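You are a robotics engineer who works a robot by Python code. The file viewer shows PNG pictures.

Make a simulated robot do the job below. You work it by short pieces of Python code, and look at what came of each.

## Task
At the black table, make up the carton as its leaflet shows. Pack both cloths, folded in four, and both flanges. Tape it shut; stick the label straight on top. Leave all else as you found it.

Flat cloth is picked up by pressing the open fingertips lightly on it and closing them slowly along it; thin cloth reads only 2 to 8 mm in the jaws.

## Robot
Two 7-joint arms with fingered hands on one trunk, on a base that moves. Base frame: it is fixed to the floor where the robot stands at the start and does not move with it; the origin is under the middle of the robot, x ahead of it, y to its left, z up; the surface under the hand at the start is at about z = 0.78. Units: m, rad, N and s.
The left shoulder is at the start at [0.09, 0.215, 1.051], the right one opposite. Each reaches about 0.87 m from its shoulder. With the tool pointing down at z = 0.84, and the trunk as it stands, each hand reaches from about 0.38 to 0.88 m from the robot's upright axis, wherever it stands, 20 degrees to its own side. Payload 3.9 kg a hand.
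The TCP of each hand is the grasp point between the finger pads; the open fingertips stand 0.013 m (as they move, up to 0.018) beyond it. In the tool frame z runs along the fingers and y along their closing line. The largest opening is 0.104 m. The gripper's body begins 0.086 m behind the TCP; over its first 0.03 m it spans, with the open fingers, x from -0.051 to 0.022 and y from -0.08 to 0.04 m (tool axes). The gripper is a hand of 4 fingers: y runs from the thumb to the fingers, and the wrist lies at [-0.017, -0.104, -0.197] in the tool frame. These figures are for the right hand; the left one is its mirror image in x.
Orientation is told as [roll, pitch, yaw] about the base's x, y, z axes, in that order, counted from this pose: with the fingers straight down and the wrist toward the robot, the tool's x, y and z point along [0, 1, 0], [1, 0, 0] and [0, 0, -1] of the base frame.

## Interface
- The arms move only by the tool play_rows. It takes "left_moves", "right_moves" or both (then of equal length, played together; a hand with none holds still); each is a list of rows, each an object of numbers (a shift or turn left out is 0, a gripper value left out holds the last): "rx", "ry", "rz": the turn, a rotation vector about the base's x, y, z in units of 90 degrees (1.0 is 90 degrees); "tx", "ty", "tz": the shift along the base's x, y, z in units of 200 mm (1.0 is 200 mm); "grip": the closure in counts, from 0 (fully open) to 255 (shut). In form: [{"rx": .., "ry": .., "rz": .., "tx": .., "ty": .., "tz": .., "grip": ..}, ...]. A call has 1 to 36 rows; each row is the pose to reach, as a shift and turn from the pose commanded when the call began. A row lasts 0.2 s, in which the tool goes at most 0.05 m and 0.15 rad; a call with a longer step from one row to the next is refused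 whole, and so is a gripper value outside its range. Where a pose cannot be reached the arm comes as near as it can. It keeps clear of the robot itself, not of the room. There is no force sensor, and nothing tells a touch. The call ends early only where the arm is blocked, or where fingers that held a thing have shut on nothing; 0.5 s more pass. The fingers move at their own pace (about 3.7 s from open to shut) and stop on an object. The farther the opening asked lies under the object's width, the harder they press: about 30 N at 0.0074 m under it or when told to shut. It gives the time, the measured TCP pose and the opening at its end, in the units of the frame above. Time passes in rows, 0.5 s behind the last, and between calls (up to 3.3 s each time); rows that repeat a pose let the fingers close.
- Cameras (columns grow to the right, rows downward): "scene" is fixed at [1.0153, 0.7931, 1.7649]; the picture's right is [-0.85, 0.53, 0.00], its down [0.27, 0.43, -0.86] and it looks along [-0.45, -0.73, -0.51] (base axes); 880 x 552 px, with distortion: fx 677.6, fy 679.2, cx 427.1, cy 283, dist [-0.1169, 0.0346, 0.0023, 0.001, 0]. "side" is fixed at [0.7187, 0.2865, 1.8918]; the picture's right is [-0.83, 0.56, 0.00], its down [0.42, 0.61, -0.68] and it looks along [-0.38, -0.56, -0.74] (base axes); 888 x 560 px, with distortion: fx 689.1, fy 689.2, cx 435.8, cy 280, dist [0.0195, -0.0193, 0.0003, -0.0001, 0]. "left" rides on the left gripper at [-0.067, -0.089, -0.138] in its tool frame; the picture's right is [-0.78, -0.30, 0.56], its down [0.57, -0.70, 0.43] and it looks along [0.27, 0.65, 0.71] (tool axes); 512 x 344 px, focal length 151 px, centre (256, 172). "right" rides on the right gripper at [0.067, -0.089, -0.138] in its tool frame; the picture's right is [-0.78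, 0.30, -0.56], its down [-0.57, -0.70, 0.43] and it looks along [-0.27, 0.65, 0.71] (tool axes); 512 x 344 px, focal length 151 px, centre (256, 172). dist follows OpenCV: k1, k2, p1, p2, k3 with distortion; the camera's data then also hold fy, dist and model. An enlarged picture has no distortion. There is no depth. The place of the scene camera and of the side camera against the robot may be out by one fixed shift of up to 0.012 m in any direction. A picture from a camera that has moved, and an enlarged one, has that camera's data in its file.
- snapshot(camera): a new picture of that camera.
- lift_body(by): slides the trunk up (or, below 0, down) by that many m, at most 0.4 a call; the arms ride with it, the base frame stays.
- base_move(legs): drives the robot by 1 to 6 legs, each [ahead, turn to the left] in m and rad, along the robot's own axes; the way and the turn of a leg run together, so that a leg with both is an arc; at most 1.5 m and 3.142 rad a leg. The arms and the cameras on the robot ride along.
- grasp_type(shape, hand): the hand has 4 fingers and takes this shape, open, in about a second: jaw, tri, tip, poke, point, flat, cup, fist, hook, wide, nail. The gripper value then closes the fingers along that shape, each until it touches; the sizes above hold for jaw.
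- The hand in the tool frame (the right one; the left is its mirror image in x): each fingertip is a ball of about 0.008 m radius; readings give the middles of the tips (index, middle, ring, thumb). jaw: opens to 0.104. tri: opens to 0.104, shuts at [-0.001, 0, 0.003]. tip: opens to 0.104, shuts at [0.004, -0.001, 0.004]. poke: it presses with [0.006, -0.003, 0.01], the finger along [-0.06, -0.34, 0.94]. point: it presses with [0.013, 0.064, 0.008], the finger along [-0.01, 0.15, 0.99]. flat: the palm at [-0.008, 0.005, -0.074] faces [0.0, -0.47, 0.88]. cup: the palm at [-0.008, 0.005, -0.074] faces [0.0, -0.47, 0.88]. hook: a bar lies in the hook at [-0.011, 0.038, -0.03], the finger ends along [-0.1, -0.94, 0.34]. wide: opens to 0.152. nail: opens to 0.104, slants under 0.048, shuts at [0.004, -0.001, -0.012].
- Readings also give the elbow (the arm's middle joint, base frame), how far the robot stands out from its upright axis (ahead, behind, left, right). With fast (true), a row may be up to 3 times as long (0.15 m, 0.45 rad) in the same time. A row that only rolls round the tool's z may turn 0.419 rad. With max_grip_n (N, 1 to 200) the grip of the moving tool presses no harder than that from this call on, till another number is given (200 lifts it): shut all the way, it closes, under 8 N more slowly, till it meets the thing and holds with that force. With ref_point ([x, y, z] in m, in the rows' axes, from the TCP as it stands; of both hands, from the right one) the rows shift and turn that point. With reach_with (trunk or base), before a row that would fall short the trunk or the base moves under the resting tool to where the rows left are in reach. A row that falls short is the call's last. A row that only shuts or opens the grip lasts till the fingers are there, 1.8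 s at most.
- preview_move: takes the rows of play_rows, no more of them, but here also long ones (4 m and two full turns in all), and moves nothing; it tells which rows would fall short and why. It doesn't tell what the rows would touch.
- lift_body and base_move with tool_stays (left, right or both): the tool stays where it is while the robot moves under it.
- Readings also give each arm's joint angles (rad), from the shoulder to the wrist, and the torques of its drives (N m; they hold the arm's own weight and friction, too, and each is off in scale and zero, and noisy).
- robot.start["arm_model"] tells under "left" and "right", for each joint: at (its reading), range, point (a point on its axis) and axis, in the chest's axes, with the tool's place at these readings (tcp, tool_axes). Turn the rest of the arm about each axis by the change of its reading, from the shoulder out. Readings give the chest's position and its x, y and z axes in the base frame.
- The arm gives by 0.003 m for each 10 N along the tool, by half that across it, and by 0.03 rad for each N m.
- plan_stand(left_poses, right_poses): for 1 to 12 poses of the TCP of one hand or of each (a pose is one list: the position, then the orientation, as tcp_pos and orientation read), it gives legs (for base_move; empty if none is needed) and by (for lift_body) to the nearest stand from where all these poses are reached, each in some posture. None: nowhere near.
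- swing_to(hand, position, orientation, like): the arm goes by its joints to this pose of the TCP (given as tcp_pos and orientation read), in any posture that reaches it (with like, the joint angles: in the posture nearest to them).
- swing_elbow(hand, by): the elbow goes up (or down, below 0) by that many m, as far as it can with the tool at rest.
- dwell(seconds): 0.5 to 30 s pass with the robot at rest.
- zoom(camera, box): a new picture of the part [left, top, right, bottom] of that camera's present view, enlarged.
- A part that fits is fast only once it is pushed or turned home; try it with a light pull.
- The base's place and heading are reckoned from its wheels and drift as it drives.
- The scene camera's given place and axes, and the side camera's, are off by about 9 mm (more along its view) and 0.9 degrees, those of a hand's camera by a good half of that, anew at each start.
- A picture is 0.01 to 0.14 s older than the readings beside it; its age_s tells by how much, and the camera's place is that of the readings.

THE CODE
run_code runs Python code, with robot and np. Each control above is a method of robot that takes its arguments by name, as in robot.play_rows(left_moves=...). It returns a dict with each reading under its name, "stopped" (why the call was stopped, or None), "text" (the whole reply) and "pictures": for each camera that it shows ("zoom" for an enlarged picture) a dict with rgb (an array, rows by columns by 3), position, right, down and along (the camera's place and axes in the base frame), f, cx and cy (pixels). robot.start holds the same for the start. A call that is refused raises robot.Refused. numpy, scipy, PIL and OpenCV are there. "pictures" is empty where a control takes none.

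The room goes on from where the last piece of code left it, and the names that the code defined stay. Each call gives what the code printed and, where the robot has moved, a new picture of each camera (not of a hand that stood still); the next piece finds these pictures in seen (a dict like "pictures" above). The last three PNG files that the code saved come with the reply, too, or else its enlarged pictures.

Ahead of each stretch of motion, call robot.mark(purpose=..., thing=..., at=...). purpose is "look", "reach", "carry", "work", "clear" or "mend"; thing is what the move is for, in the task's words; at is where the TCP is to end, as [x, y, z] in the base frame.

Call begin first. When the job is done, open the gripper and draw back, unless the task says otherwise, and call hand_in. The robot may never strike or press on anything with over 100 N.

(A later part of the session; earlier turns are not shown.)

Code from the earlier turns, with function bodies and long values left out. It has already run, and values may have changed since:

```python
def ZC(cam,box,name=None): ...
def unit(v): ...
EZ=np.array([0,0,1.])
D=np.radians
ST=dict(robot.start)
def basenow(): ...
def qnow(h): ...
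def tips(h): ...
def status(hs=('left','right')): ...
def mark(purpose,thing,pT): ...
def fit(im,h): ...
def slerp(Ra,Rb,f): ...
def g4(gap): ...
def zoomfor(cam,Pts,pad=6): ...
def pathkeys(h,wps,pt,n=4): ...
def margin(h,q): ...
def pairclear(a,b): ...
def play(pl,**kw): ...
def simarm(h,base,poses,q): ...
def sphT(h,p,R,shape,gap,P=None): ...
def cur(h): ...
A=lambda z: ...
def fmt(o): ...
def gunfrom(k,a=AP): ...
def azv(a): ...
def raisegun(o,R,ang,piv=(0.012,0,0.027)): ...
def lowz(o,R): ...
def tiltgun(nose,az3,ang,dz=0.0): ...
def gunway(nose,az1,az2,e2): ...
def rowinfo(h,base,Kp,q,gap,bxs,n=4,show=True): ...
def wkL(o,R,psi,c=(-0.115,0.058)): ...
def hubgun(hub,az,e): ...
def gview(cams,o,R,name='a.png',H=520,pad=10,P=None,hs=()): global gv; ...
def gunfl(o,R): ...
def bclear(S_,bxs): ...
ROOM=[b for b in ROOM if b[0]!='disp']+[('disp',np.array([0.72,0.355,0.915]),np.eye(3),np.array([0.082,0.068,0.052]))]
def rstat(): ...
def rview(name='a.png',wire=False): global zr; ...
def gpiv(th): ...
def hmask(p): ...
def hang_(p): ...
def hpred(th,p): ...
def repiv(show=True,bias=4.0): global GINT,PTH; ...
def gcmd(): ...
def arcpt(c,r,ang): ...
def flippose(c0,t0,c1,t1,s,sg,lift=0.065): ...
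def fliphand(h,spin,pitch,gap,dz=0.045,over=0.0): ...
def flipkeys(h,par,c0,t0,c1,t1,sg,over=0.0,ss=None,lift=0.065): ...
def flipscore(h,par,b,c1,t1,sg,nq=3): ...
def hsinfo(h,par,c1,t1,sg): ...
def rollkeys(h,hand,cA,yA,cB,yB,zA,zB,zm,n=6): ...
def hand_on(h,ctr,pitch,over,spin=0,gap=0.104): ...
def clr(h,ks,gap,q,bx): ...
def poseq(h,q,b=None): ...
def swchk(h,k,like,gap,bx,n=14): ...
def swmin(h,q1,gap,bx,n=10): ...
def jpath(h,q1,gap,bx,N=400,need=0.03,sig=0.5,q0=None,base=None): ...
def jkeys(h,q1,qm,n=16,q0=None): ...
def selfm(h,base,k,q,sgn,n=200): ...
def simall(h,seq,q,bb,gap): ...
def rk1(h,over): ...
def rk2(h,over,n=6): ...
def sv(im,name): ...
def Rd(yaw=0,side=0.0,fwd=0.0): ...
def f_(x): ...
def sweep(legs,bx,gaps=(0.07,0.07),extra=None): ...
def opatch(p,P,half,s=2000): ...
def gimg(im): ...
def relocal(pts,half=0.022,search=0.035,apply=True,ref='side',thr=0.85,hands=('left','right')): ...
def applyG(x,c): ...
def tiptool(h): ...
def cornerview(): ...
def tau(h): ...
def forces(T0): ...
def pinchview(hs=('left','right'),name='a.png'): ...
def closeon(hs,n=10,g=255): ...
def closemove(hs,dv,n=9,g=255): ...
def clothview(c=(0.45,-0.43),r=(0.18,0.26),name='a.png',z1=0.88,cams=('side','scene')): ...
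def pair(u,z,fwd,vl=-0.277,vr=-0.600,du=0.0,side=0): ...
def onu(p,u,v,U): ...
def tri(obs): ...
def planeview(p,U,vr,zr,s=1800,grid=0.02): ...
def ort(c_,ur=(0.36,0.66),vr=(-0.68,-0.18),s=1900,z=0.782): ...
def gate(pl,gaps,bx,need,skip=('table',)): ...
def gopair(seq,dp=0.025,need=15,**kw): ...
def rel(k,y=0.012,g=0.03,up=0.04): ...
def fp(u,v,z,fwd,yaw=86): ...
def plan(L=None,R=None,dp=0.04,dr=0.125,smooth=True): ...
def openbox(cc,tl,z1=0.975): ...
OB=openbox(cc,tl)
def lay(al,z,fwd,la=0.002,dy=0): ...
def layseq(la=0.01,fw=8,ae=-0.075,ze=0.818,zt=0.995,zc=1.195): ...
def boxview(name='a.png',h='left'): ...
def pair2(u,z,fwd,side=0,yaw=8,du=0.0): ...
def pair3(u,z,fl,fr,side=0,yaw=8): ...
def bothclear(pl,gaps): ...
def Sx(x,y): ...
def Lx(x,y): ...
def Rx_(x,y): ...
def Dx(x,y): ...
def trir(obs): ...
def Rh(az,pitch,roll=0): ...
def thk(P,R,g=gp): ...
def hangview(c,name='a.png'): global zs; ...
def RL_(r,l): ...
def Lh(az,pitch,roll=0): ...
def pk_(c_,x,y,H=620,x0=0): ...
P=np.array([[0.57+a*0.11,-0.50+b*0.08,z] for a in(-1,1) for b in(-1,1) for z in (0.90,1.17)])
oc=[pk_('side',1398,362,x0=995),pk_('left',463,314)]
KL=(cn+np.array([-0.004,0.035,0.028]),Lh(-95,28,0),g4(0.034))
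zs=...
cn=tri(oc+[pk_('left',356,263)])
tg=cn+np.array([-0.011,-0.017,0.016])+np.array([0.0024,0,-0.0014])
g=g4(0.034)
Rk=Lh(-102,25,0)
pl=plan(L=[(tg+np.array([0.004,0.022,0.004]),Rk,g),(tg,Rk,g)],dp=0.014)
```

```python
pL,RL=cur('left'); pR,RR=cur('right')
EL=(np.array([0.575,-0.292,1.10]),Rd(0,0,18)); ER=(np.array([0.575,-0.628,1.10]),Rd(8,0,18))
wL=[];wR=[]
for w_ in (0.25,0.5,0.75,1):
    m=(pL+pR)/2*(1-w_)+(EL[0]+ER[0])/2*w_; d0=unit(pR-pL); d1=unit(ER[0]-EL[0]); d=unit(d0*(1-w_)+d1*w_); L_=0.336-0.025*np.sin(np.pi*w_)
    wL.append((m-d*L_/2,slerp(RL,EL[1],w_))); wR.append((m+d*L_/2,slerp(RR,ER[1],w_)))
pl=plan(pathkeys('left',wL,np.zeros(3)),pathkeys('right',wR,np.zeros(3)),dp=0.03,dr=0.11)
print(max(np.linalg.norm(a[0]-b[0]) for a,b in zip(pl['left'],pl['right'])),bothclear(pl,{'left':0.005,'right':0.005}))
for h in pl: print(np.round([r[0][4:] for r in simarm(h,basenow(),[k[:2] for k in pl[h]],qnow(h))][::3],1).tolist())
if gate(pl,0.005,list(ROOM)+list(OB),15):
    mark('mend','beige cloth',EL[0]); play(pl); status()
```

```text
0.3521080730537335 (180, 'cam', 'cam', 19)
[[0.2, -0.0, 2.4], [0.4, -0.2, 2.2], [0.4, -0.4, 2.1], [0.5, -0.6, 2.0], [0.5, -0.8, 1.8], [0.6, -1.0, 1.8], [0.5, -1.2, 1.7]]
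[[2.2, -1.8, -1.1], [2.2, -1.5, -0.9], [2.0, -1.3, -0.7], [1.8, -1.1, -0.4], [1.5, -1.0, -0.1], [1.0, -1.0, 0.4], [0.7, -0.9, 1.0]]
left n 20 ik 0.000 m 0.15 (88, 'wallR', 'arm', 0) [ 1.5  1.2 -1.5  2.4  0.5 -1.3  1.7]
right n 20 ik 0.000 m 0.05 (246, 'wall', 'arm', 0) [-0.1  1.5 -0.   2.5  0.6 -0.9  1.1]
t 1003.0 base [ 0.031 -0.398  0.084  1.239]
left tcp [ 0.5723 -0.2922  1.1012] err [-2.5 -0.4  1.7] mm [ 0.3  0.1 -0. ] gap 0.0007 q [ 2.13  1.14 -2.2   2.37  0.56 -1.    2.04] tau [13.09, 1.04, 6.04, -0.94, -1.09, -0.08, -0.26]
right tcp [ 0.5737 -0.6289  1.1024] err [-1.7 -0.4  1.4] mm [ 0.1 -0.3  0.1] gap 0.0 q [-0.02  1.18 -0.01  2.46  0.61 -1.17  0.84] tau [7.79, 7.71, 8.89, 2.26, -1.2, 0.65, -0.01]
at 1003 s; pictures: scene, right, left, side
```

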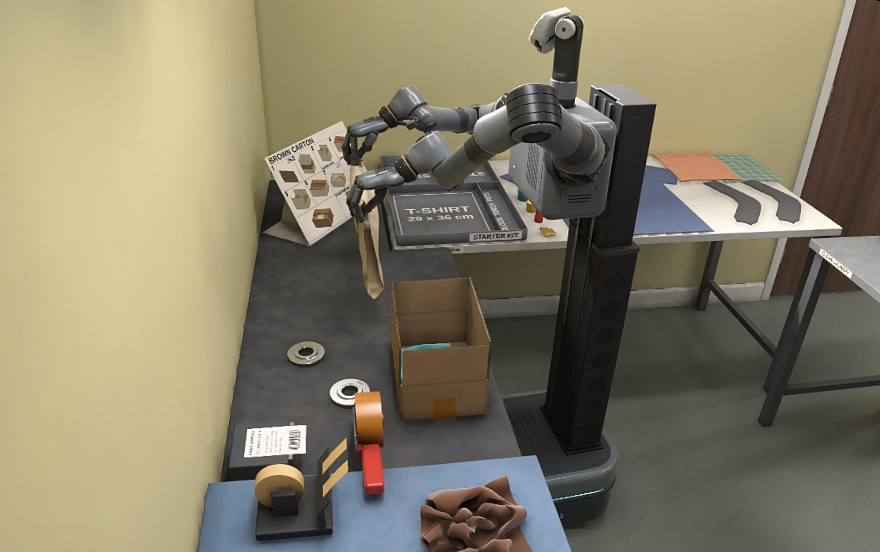

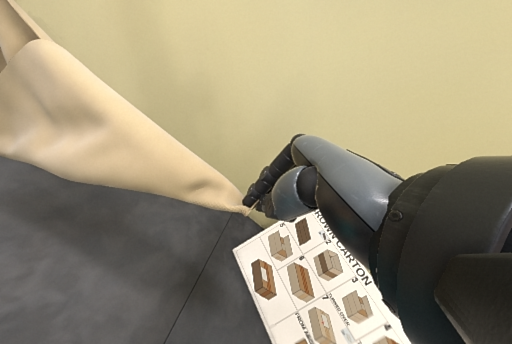

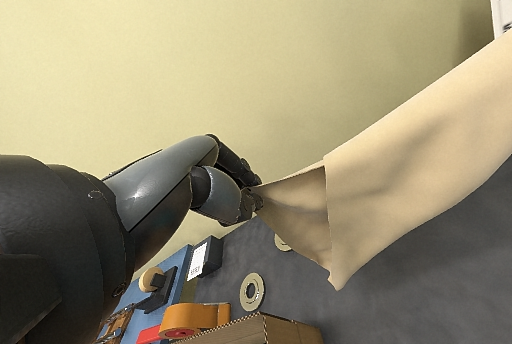

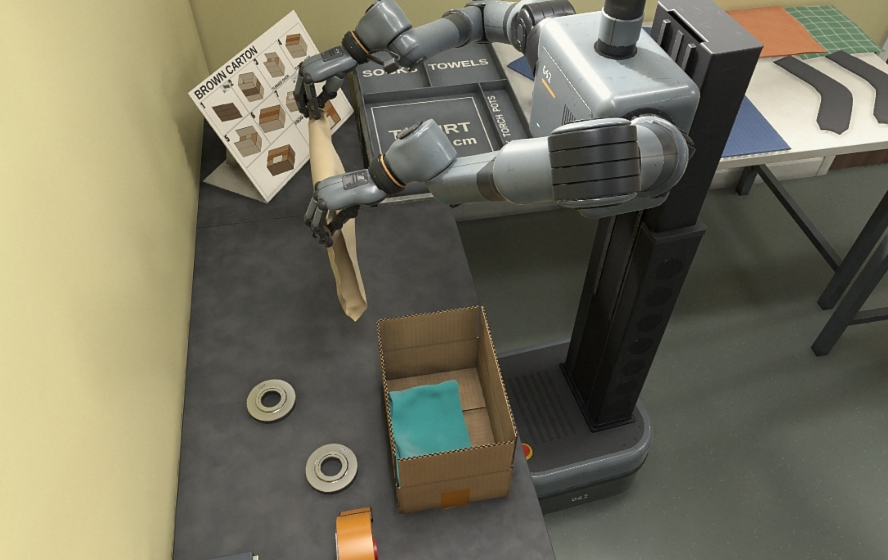

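```python
def tiltpair(a,m=(0.575,-0.46,1.15),L_=0.338):
    d=np.array([0,np.cos(D(a)),np.sin(D(a))]); m=np.array(m)
    return (m+d*L_/2,Rd(0,-a*0.15,18+a*0.3)),(m-d*L_/2,Rd(8+a*0.25,-a*0.45,18))
sq=[tiltpair(25,(0.575,-0.46,1.13)),tiltpair(50,(0.575,-0.46,1.16)),tiltpair(72,(0.575,-0.46,1.17))]
pl=plan(pathkeys('left',[s[0] for s in sq],np.zeros(3)),pathkeys('right',[s[1] for s in sq],np.zeros(3)),dp=0.04)
if gate(pl,0.005,list(ROOM)+list(OB),15):
    mark('mend','beige cloth',sq[-1][0][0]); play(pl); status()
```

```text
left n 8 ik 0.000 m 0.12 (171, 'wallF', 'th', 0) [ 2.3  0.9 -1.6  2.2  0.9 -1.5  1.8]
right n 8 ik 0.000 m 0.06 (192, 'white', 'arm', 7) [ 0.1  1.  -0.2  2.2  1.3 -0.7  0.3]
t 1010.4 base [ 0.031 -0.398  0.084  1.24 ]
left tcp [ 0.5723 -0.4076  1.3322] err [-2.8  0.1  1.7] mm [ 0.3 -0.1 -0.1] gap 0.0007 q [ 2.56  0.83 -1.92  2.17  1.01 -1.35  1.92] tau [11.11, 5.27, 4.56, -4.15, -1.24, -0.24, -0.14]
right tcp [ 0.5738 -0.5132  1.0107] err [-1.3 -0.9  1.4] mm [ 0.1 -0.2 -0.2] gap 0.0 q [ 0.07  0.99 -0.19  2.18  1.32 -0.74  0.28] tau [9.58, 7.49, 8.98, 4.26, -0.48, 0.94, 0.01]
at 1011 s; pictures: scene, right, left, side
```

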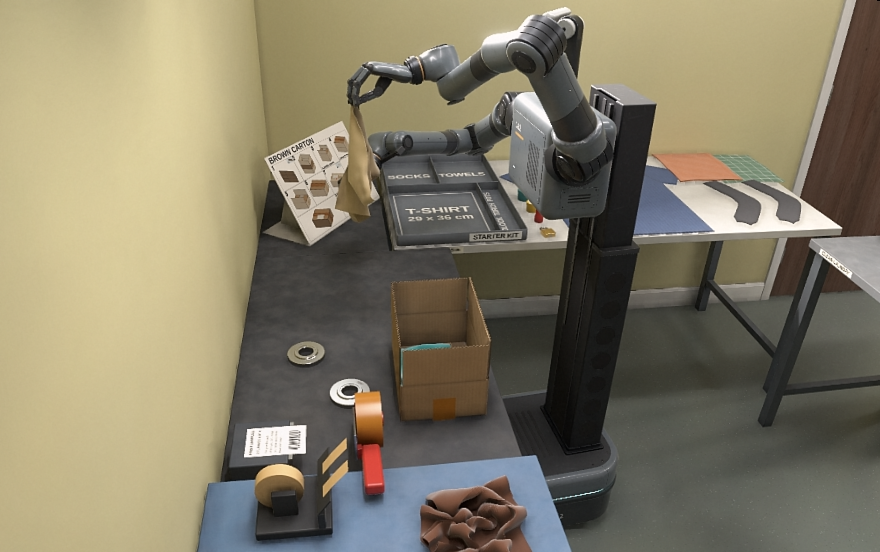

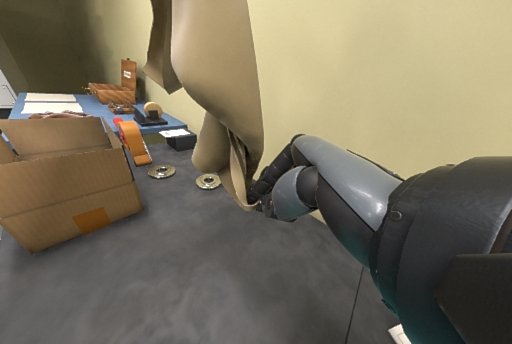

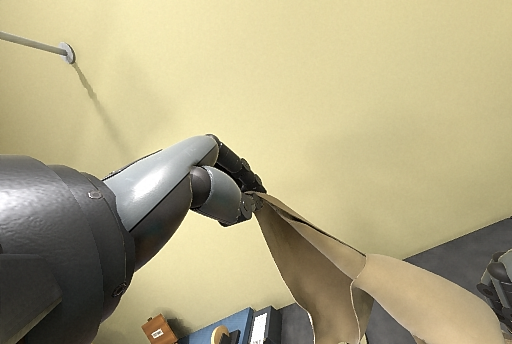

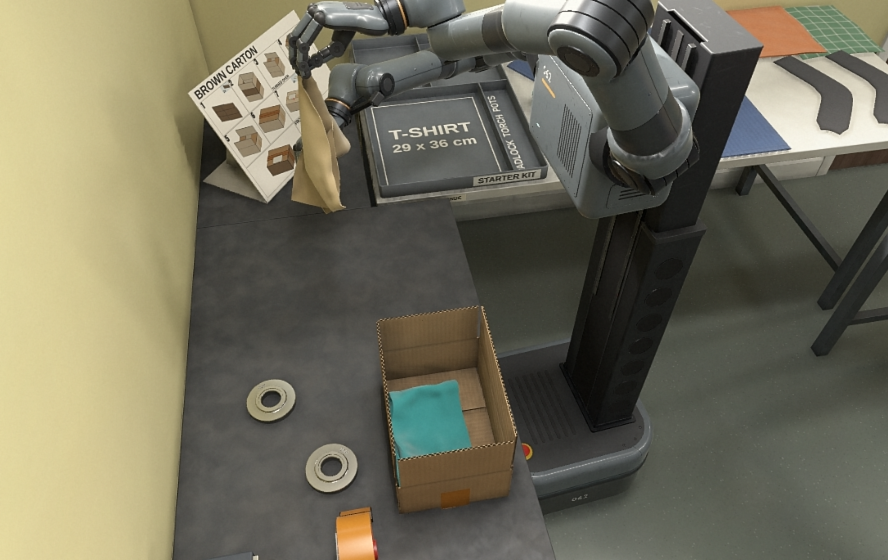

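```python
def fullview(c=(0.575,-0.46),zr_=(0.97,1.34)):
    P=np.array([[c[0]+a*0.08,c[1]+b*0.12,z] for a in(-1,1) for b in(-1,1) for z in zr_])
    global zs
    zs={c_:zoomfor(c_,P,pad=2) for c_ in ('scene','side')}
    def cr(im): w=im.shape[1]; return im[:,int(w*0.25):int(w*0.75)]
    sv(np.hstack([fit(cr(A(zs[c_])),900) for c_ in ('scene','side')]),'a.png')
fullview()
sv(np.hstack([fit(A(ZC('right',[100,0,330,230])),650),fit(A(ZC('left',[240,170,512,344])),650)]),'b.png')
```

```text
at 1018 s; pictures: a.png, b.png
```

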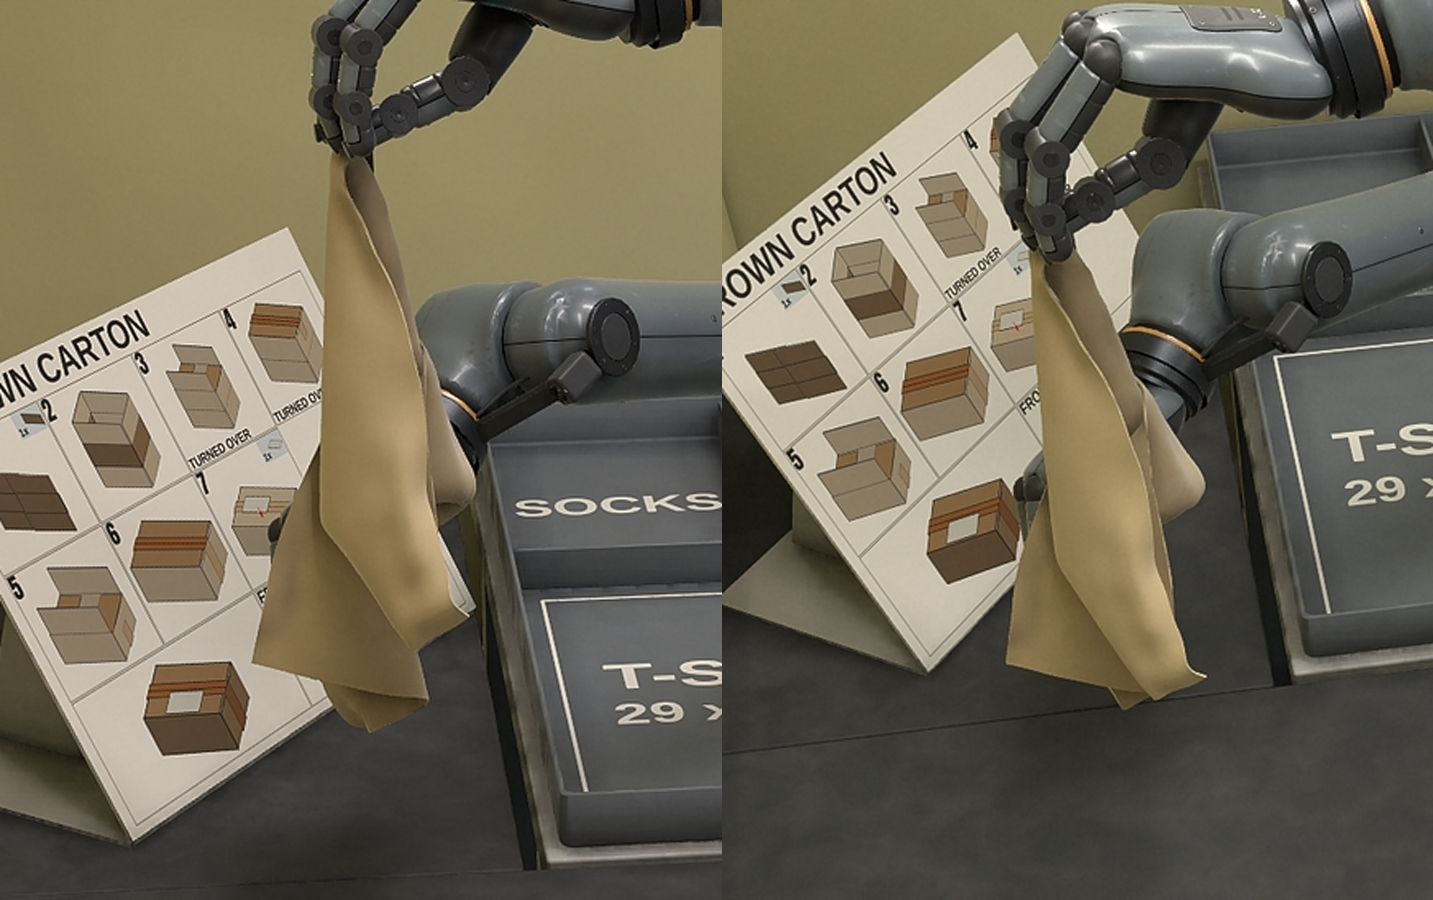

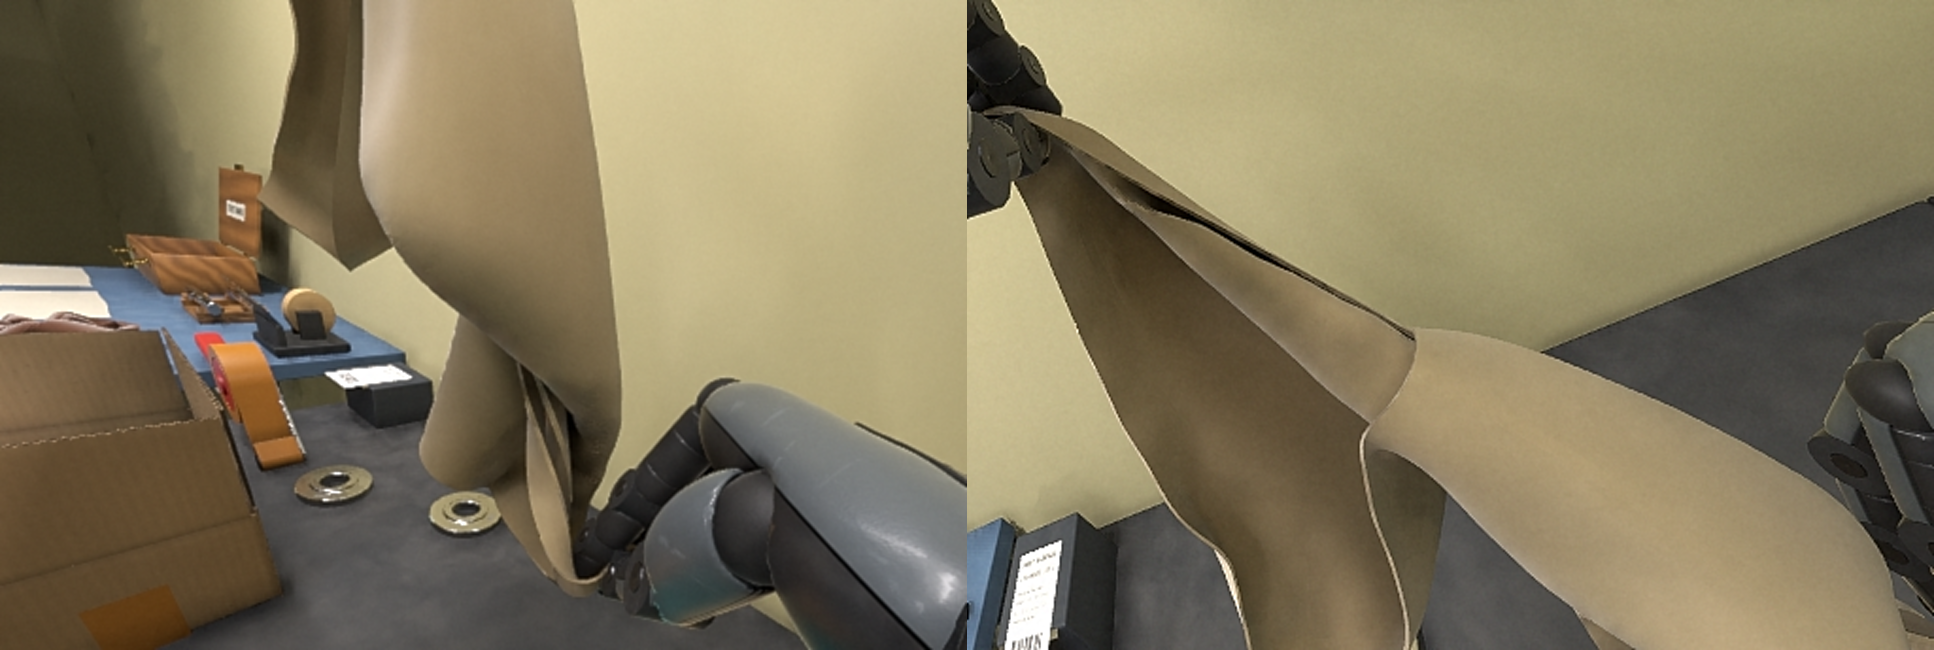

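```python
pL,RL=cur('left'); pR,RR=cur('right'); KR=(np.array([0.565,-0.635,1.0]),slerp(RR,Rh(85,25,0),0.6),g4(0.036))
wR=[(pR+np.array([0,0,0.004]),RR,g4(0.012)),(pR+np.array([0,-0.02,0.006]),RR,g4(0.028)),KR]
wL=[(pL,RL),(pL+EZ*0.008,RL),(np.array([0.585,-0.43,1.36]),RL)]
pl=plan(pathkeys('left',wL,np.zeros(3)),pathkeys('right',wR,np.zeros(3)),dp=0.022)
if gate(pl,0.03,list(ROOM)+list(OB),15):
    mark('mend','beige cloth',KR[0]); play(pl); status()
```

```text
left n 8 ik 0.000 m 0.35 (271, 'wall', 'f0', 7) [ 2.3  0.8 -1.6  2.   0.9 -1.5  1.7]
right n 8 ik 0.000 m 0.33 (178, 'white', 'arm', 7) [-0.2  0.9  0.2  2.   1.7 -0.8  0.2]
t 1023.7 base [ 0.031 -0.398  0.084  1.24 ]
left tcp [ 0.5824 -0.4303  1.3614] err [-2.7 -0.4  1.6] mm [ 0.3 -0.1 -0.1] gap 0.0007 q [ 2.56  0.77 -1.87  2.04  1.08 -1.34  1.83] tau [11.05, 5.66, 4.49, -5.23, -1.34, 0.04, -0.25]
right tcp [ 0.5631 -0.6363  1.0008] err [-1.9 -1.3  0.8] mm [-0.1  0.1 -0. ] gap 0.0336 q [-0.22  0.95  0.18  2.05  1.74 -0.81  0.22] tau [7.99, 8.51, 9.4, 4.2, 0.02, 0.66, -0.03]
at 1024 s; pictures: scene, right, left, side
```

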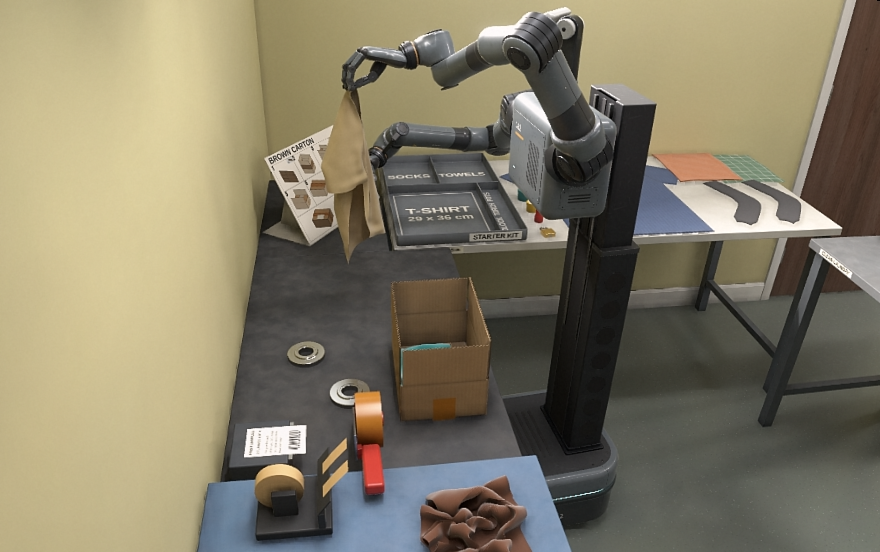

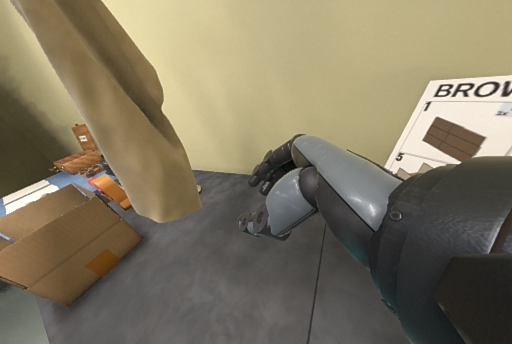

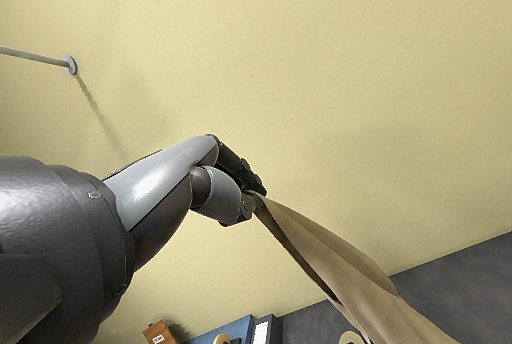

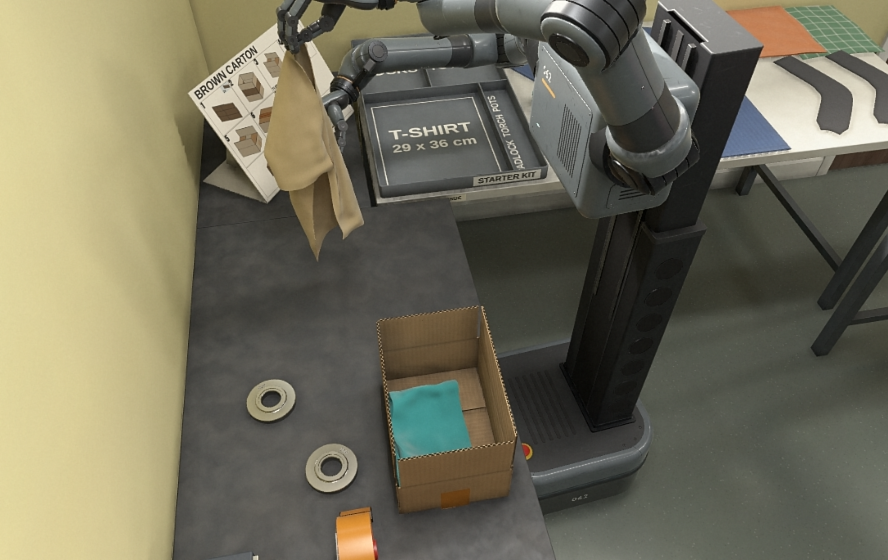

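```python
fullview((0.585,-0.44),(0.88,1.36))
zs['right']=ZC('right',[0,0,330,260]); zs['left']=ZC('left',[240,170,512,344])
sv(np.hstack([fit(A(zs['right']),650),fit(A(zs['left']),650)]),'b.png')
```

```text
at 1031 s; pictures: a.png, b.png
```

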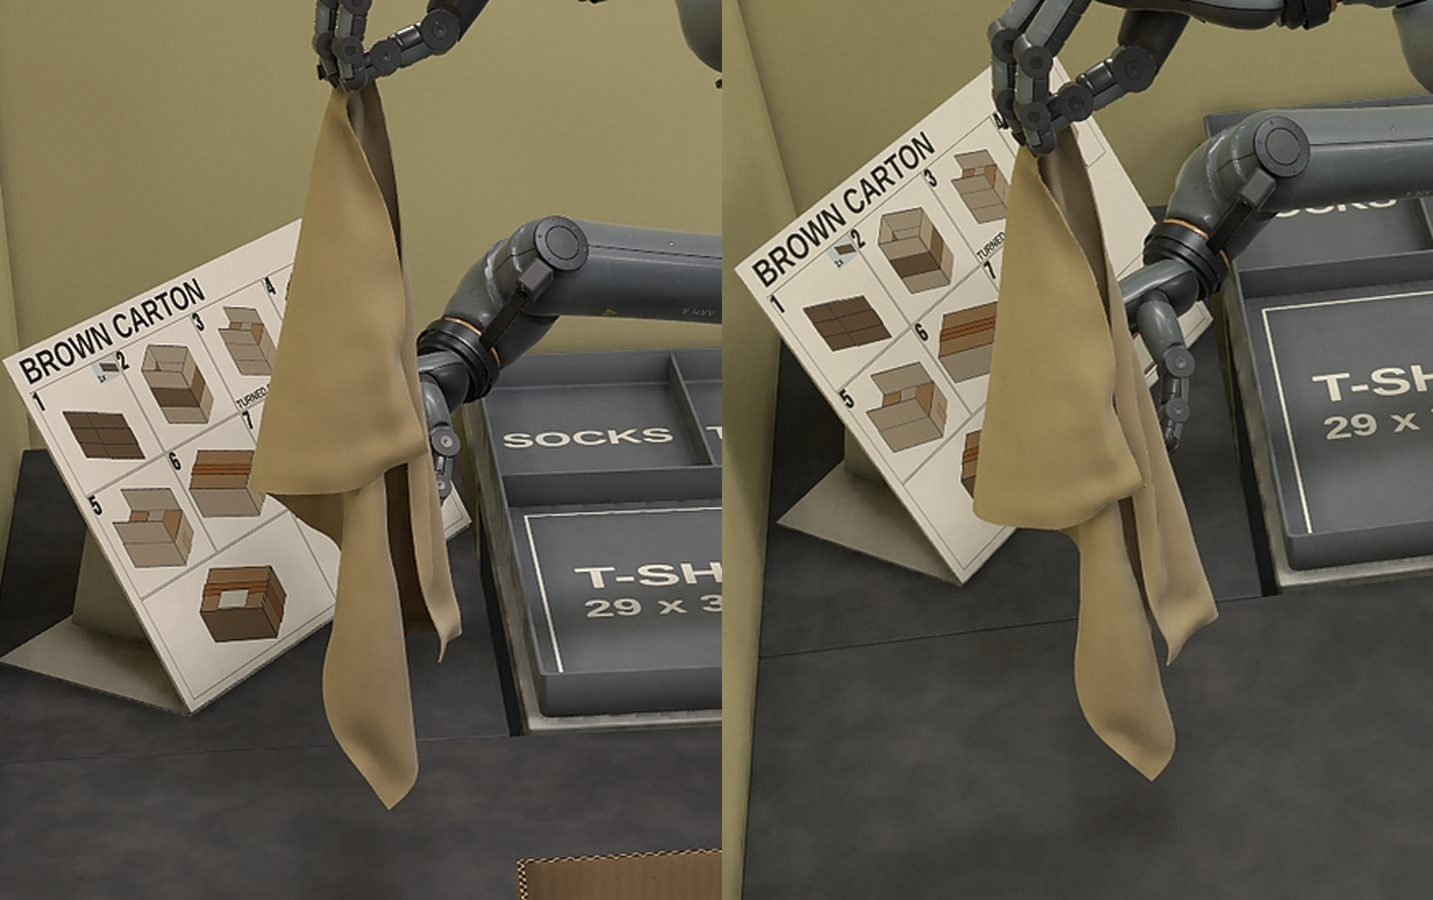

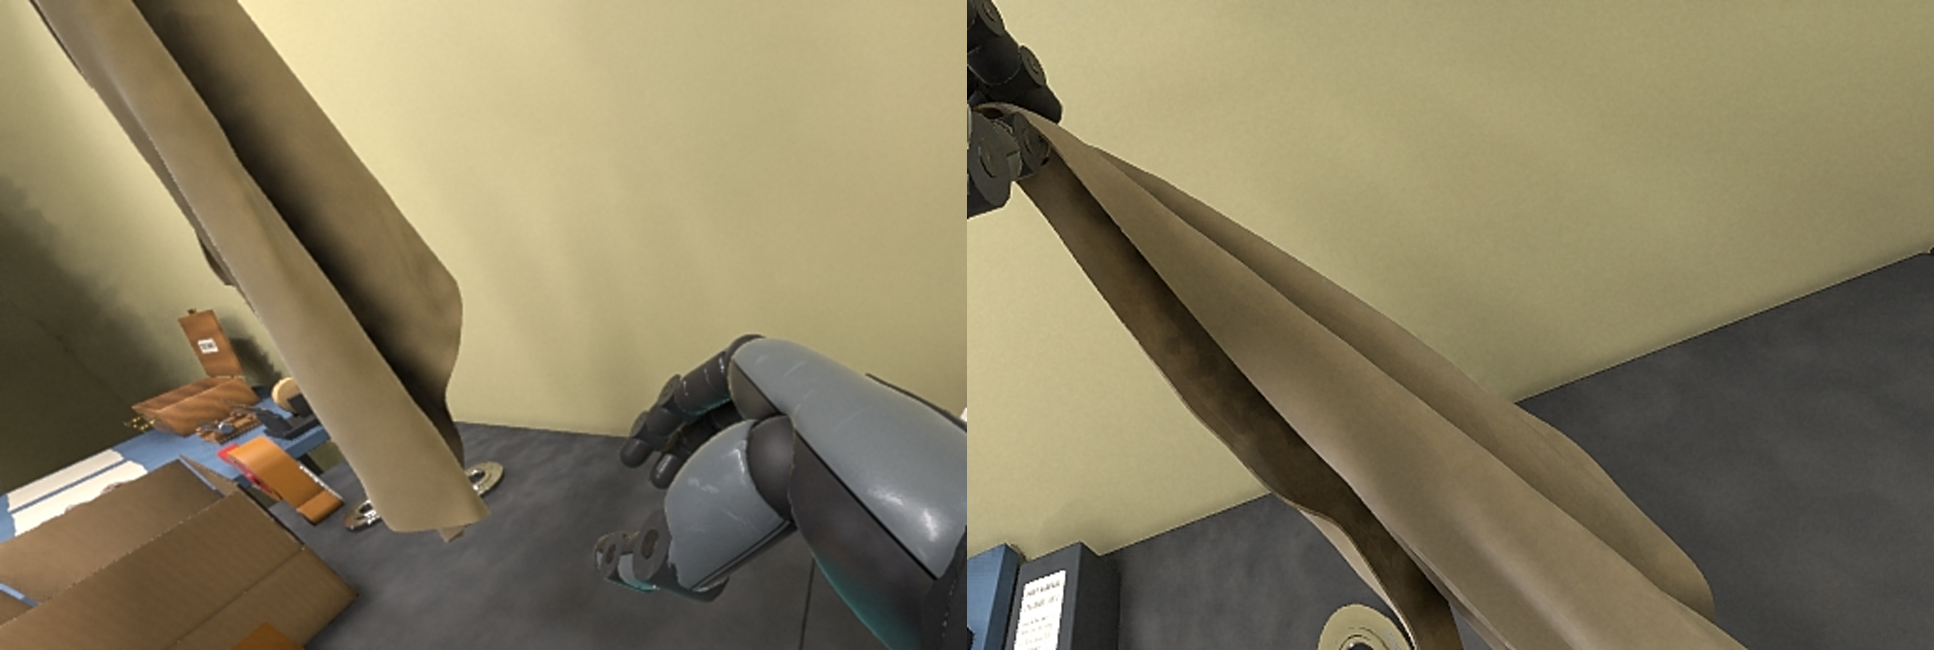

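```python
def fv(c_,x,y):
    im=A(zs[c_]); s=im.shape[0]/900.; x0=0 if c_=='scene' else 722; return (zs[c_],(x-x0)*s+int(im.shape[1]*0.25),y*s)
for nm,a,b in [('long c',(440,662),(1168,665)),('edge',(461,630),(1218,617)),('low',(390,808),(1152,780)),('short c',(424,452),(1143,487)),('le',(425,580),(1145,590))]:
    print(nm,trir([fv('scene',*a),fv('side',*b)]))
print('R',trir([fv('side',1218,617),pk_('right',392,528,650)]),trir([fv('side',1168,665),pk_('right',352,500,650)]))
pL,RL=cur('left')
for rot,sd,fw,P in [(70,-11,40,[0.62,-0.50,1.36]),(70,25,25,[0.62,-0.50,1.36]),(85,35,15,[0.62,-0.50,1.36]),(-110,-35,20,[0.56,-0.43,1.36]),(-125,-35,15,[0.54,-0.43,1.36])]:
    k=(np.array(P),Rd(rot,sd,fw)); pl=plan(L=[k],dp=0.03); rs=simarm('left',basenow(),[k_[:2] for k_ in pl['left']],qnow('left'))
    print(rot,sd,fw,len(rs),'ik %.3f m %.2f'%(max(r[1] for r in rs),margin('left',rs[-1][0])),np.round(rs[-1][0],2),np.round(rs[-1][3][3],2),np.round(k[1][:,2],2),np.round([r[0][5] for r in rs][::2],1))
```

```text
long c (array([ 0.5528, -0.3871,  1.0044]), [array([-6.2, -0.9]), array([6.3, 0.4])])
edge (array([ 0.5263, -0.4307,  1.0027]), [array([3.4, 0.3]), array([-3.5, -0. ])])
low (array([ 0.5813, -0.3942,  0.8954]), [array([0.2, 0. ]), array([-0.2, -0. ])])
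short c (array([ 0.5549, -0.3966,  1.1413]), [array([-3.5, -0.5]), array([3.7, 0.3])])
le (array([ 0.5598, -0.4057,  1.0529]), [array([-6.6, -1. ]), array([6.9, 0.6])])
R (array([ 0.5233, -0.4601,  0.9759]), [array([-1.4, -0.1]), array([-1.1,  1. ])]) (array([ 0.5454, -0.4045,  0.9855]), [array([13.7,  1.2]), array([ 8.9, -7.7])])
70 -11 40 11 ik 0.055 m 0.05 [ 2.55 -0.35 -2.52  0.59  2.13 -1.96  1.69] [ 0.26 -0.4   1.38] [ 0.04  0.66 -0.75] [-1.4 -1.7 -1.8 -2.  -2.  -2. ]
70 25 25 10 ik 0.000 m 0.10 [ 2.42  0.04 -1.73  0.98  1.48 -1.91  2.31] [ 0.29 -0.32  1.44] [ 0.53  0.22 -0.82] [-1.4 -1.6 -1.7 -1.8 -1.9]
85 35 15 12 ik 0.000 m 0.05 [ 2.43 -0.04 -1.75  0.83  1.6  -1.95  2.56] [ 0.29 -0.34  1.42] [ 0.59  0.16 -0.79] [-1.4 -1.6 -1.7 -1.8 -1.9 -2. ]
-110 -35 20 16 ik 0.000 m 0.54 [ 1.71  1.07 -0.95  1.78  2.32 -0.85 -0.95] [0.31 0.   1.36] [ 0.44 -0.46 -0.77] [-1.3 -1.2 -1.  -0.7 -0.5 -0.2 -0.5 -0.8]
-125 -35 15 18 ik 0.000 m 0.50 [ 1.62  0.92 -0.77  1.65  2.36 -1.15 -1.16] [ 0.34 -0.02  1.34] [ 0.35 -0.5  -0.79] [-1.3 -1.2 -1.  -0.7 -0.5 -0.2 -0.5 -0.8 -1.1]
at 1031 s; pictures: none, as the robot has not moved
```

```python
best=None
for ms,mf,es,ef in [(-50,25,-35,10),(-45,45,-40,20),(-55,10,-45,5),(-20,-15,-25,-5),(-10,-20,-15,-15)]:
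    wl=[(np.array([0.56,-0.425,1.36]),Rd(-65,ms,mf)),(np.array([0.53,-0.42,1.36]),Rd(-138,es,ef))]
    pl=plan(pathkeys('left',wl,np.zeros(3)),pathkeys('right',[(np.array([0.60,-0.60,1.0]),Rh(98,22,-8)),(np.array([0.62,-0.52,1.0]),Rh(113,18,0))],np.zeros(3)),dp=0.03,dr=0.11)
    rs=simarm('left',basenow(),[k_[:2] for k_ in pl['left']],qnow('left')); Q=np.array([r[0] for r in rs]); sc=np.abs(np.diff(Q,axis=0)).max()
    print(ms,mf,len(rs),'ik %.3f m %.2f dq %.2f'%(max(r[1] for r in rs),min(margin('left',r[0]) for r in rs),sc),np.round(rs[-1][0],2),np.round(Q[::3,5],1))
    if max(r[1] for r in rs)<0.002 and (best is None or sc<best[0]): best=(sc,pl)
pl=best[1]
if gate(pl,{'left':0.005,'right':0.036},list(ROOM)+list(OB),15):
    mark('mend','beige cloth',pl['right'][-1][0]); play(pl); status()
```

```text
-50 25 23 ik 0.000 m 0.24 dq 0.43 [ 1.62  0.83 -0.7   1.51  2.41 -1.4  -1.35] [-1.3 -1.2 -1.1 -0.8 -0.4 -0.5 -0.9 -1.3]
-45 45 22 ik 0.000 m 0.20 dq 0.17 [ 1.86  1.03 -1.49  1.45 -0.04  1.18  1.12] [-1.3 -1.2 -1.  -0.5 -0.1  0.4  0.8  1.2]
-55 10 24 ik 0.000 m 0.29 dq 0.26 [ 1.58  0.94 -0.71  1.68  2.37 -1.23 -1.44] [-1.3 -1.3 -1.2 -1.  -0.8 -0.6 -0.7 -1. ]
-20 -15 26 ik 0.000 m 0.36 dq 0.16 [ 1.76  0.7  -0.73  1.42  2.23 -1.64 -1.25] [-1.3 -1.2 -1.2 -1.2 -1.4 -1.4 -1.4 -1.5 -1.6]
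-10 -20 27 ik 0.000 m 0.23 dq 0.15 [ 1.93  0.63 -0.88  1.29  2.21 -1.78 -1.23] [-1.3 -1.2 -1.2 -1.3 -1.5 -1.6 -1.6 -1.7 -1.7]
left n 27 ik 0.000 m 0.23 (265, 'wall', 'f2', 8) [ 1.9  0.6 -0.9  1.3  2.2 -1.8 -1.2]
right n 27 ik 0.000 m 0.47 (134, 'white', 'arm', 14) [ 0.3  0.6  0.   1.6  1.8 -1.2  0.2]
t 1038.5 base [ 0.031 -0.398  0.084  1.239]
left tcp [ 0.5281 -0.4199  1.3617] err [-2.   0.   1.9] mm [0.1 0.1 0.1] gap 0.0007 q [ 2.06  0.69 -1.09  1.26  2.37 -1.71 -1.3 ] tau [16.5, 4.96, 7.05, -0.8, -0.66, 0.66, -0.23]
right tcp [ 0.6182 -0.5199  1.0016] err [-1.6 -0.1  1.7] mm [-0.2 -0.2 -0.1] gap 0.0336 q [ 0.31  0.76 -0.13  1.58  1.96 -1.11  0.19] tau [13.56, 8.39, 8.14, 5.73, 0.53, 0.51, -0.02]
at 1039 s; pictures: scene, right, left, side
```

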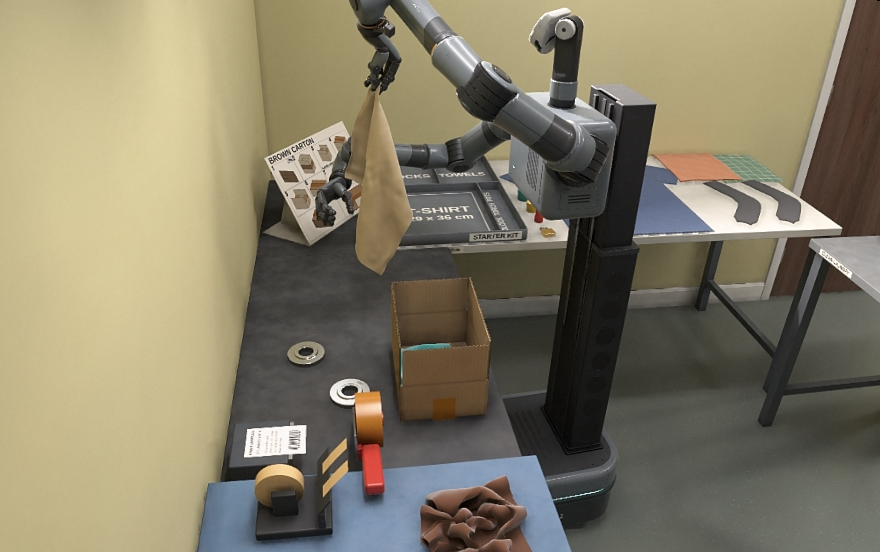

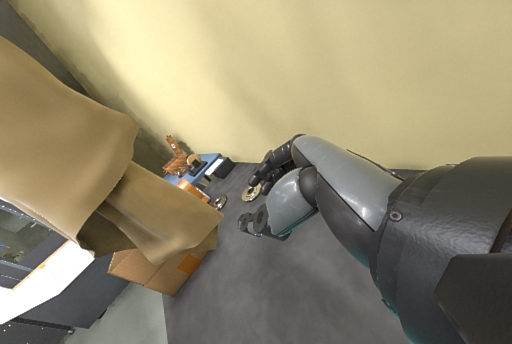

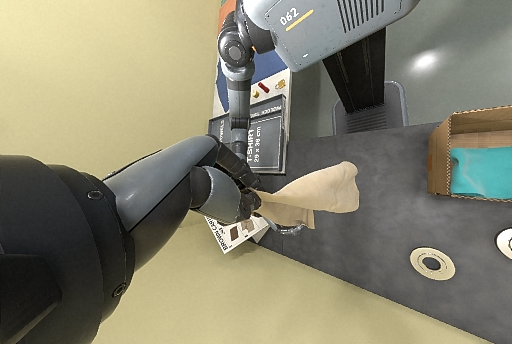

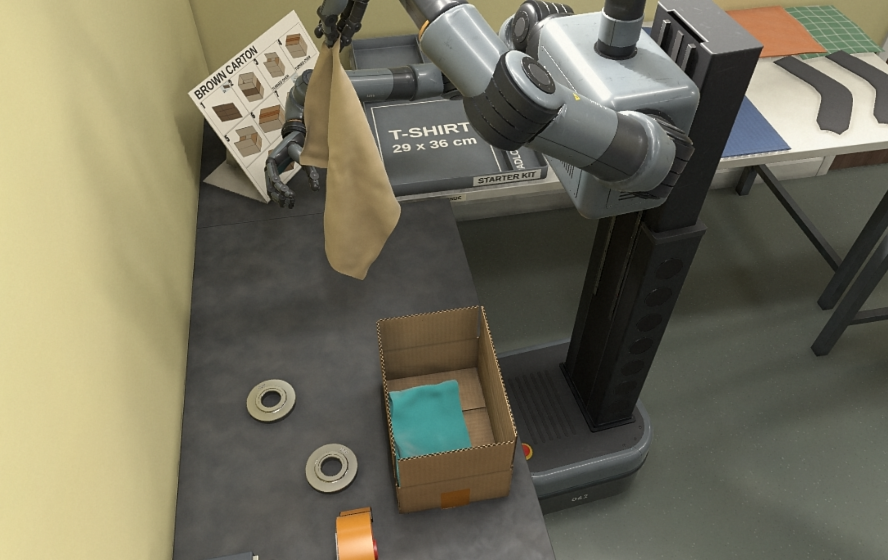

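```python
fullview((0.55,-0.42),(0.88,1.2))
zs['right']=ZC('right',[60,60,320,290]); zs['left']=ZC('left',[150,130,450,344])
sv(np.hstack([fit(A(zs['right']),650),fit(A(zs['left']),650)]),'b.png')
```

```text
at 1046 s; pictures: a.png, b.png
```

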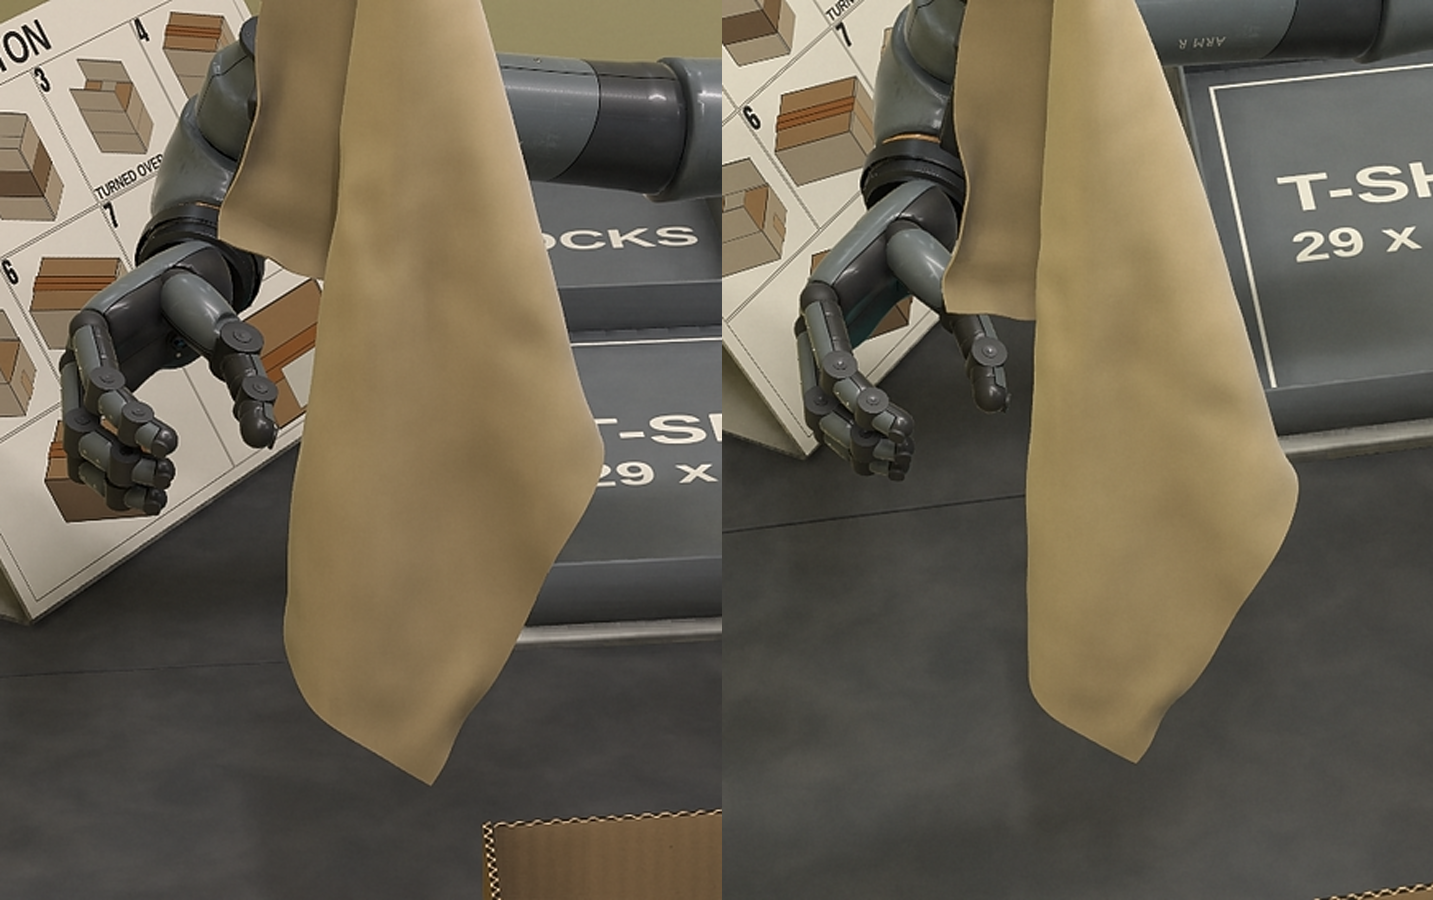

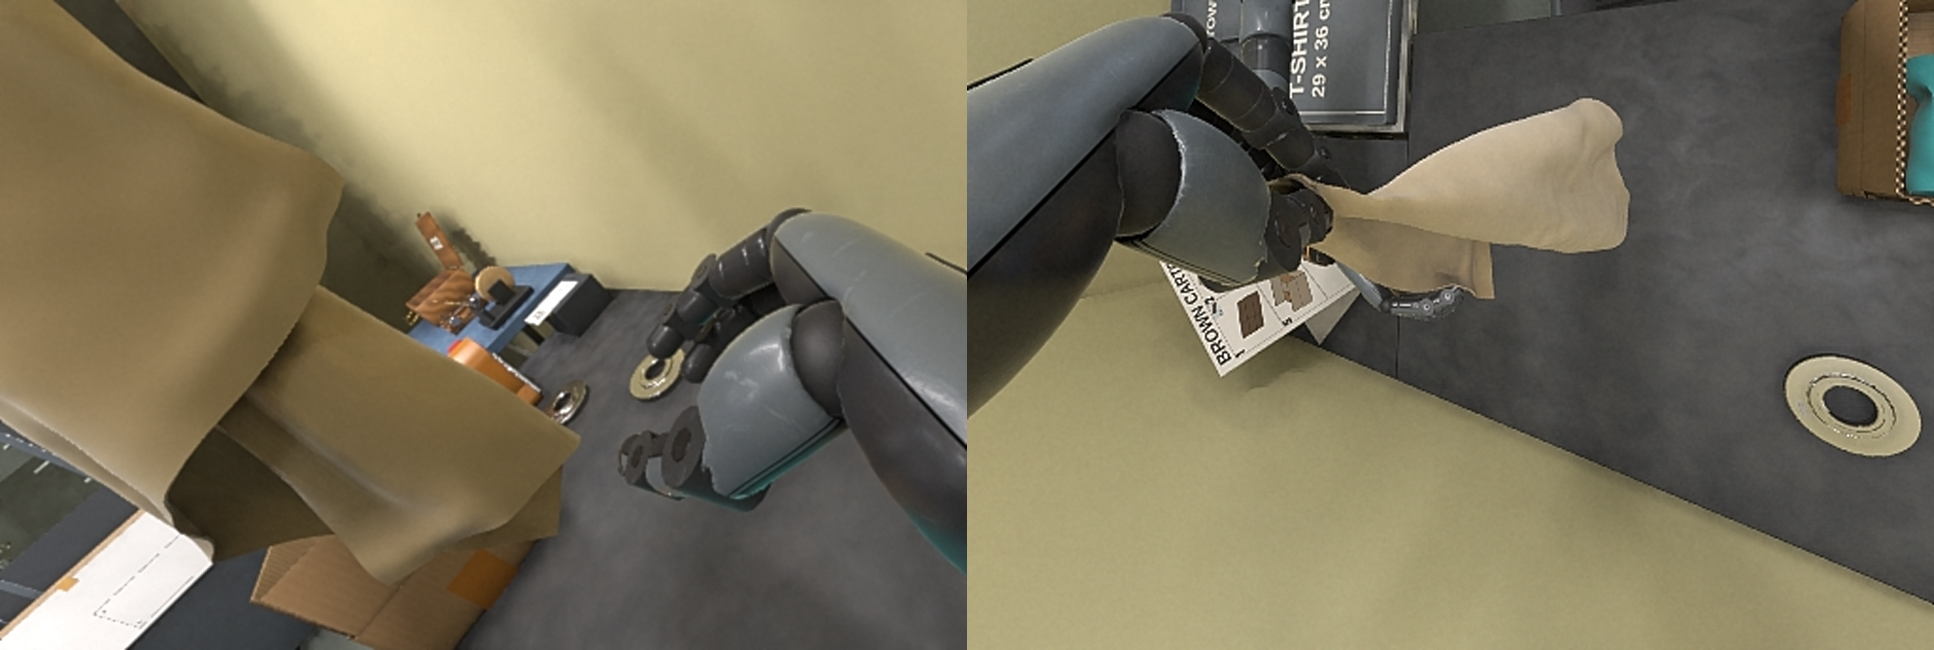

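```python
oc=[fv('scene',218,240),fv('side',946,312),pk_('right',343,185,650),pk_('left',1493,298,650,967)]; print('corner',trir(oc)); cn=tri(oc)
print('bottom',trir([fv('side',1034,319),pk_('right',322,280,650),pk_('left',1490,243,650,967)]))
print('edge',trir([fv('scene',256,100),fv('side',956,110),pk_('right',150,78,650)]))
for yw,sd,fw in [(100,-25,5),(100,-35,0),(90,-40,0),(100,-30,-12),(80,-45,0)]:
    Rk=Rd(yw,sd,fw); k=(cn+np.array([0.035,0.0,0.04]),Rk)
    w=[(np.array([0.665,-0.52,1.10]),slerp(cur('right')[1],Rk,0.55)),k,(cn+np.array([-0.012,-0.003,0.016]),Rk)]
    pl=plan(R=pathkeys('right',w,np.zeros(3)),dp=0.03); rs=simarm('right',basenow(),[k_[:2] for k_ in pl['right']],qnow('right'))
    SL=sphT('left',*cur('left'),'jaw',0.005,simarm('left',basenow(),[cur('left')],qnow('left'))[0][3])
    print(yw,sd,fw,len(rs),'ik %.3f m %.2f'%(max(r[1] for r in rs),margin('right',rs[-1][0])),np.round(rs[-1][0],2),np.round(Rk[:,2],2),pairclear(SL,sphT('right',*pl['right'][-1][:2],'jaw',0.03,rs[-1][3])),bclear(sphT('right',*k,'jaw',0.03,rs[-1][3]),list(ROOM)))
```

```text
corner (array([ 0.6057, -0.4254,  1.1381]), [array([5.7, 2.8]), array([-4.6, -4.1]), array([-0.2,  2.1]), array([0.3, 2. ])])
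bottom (array([ 0.5679, -0.4371,  1.1155]), [array([-3.7,  0.1]), array([-4.2,  4.1]), array([0.1, 1. ])])
edge (array([ 0.5867, -0.5454,  1.157 ]), [array([0.4, 4.5]), array([1.8, 0.6]), array([-10.2, -14.4])])
100 -25 5 15 ik 0.000 m 0.18 [ 1.25  0.68 -0.6   1.22  2.06 -1.83 -0.59] [-0.43  0.   -0.9 ] (np.float64(0.09371484265363617), 'f2', 'arm') (87, 'wall', 'base')
100 -35 0 15 ik 0.011 m 0.22 [ 1.62  0.71 -1.29  0.93  2.55 -1.78 -0.74] [-0.56 -0.1  -0.82] (np.float64(0.08906339312575876), 'f2', 'arm') (61, 'wall', 'base')
90 -40 0 14 ik 0.004 m 0.23 [ 1.41  0.73 -0.93  1.04  2.34 -1.78 -0.45] [-0.64  0.   -0.77] (np.float64(0.10273474262849343), 'f2', 'cam') (65, 'wall', 'base')
100 -30 -12 16 ik 0.004 m 0.25 [ 1.66  0.72 -1.28  1.06  2.37 -1.76 -0.63] [-0.46 -0.26 -0.85] (np.float64(0.05407498790411184), 'f2', 'arm') (81, 'wall', 'base')
80 -45 0 13 ik 0.000 m 0.19 [ 1.17  0.65 -0.51  1.16  2.06 -1.81 -0.17] [-0.7   0.12 -0.71] (np.float64(0.10631399694479664), 'f2', 'cam') (73, 'wall', 'base')
at 1046 s; pictures: none, as the robot has not moved
```

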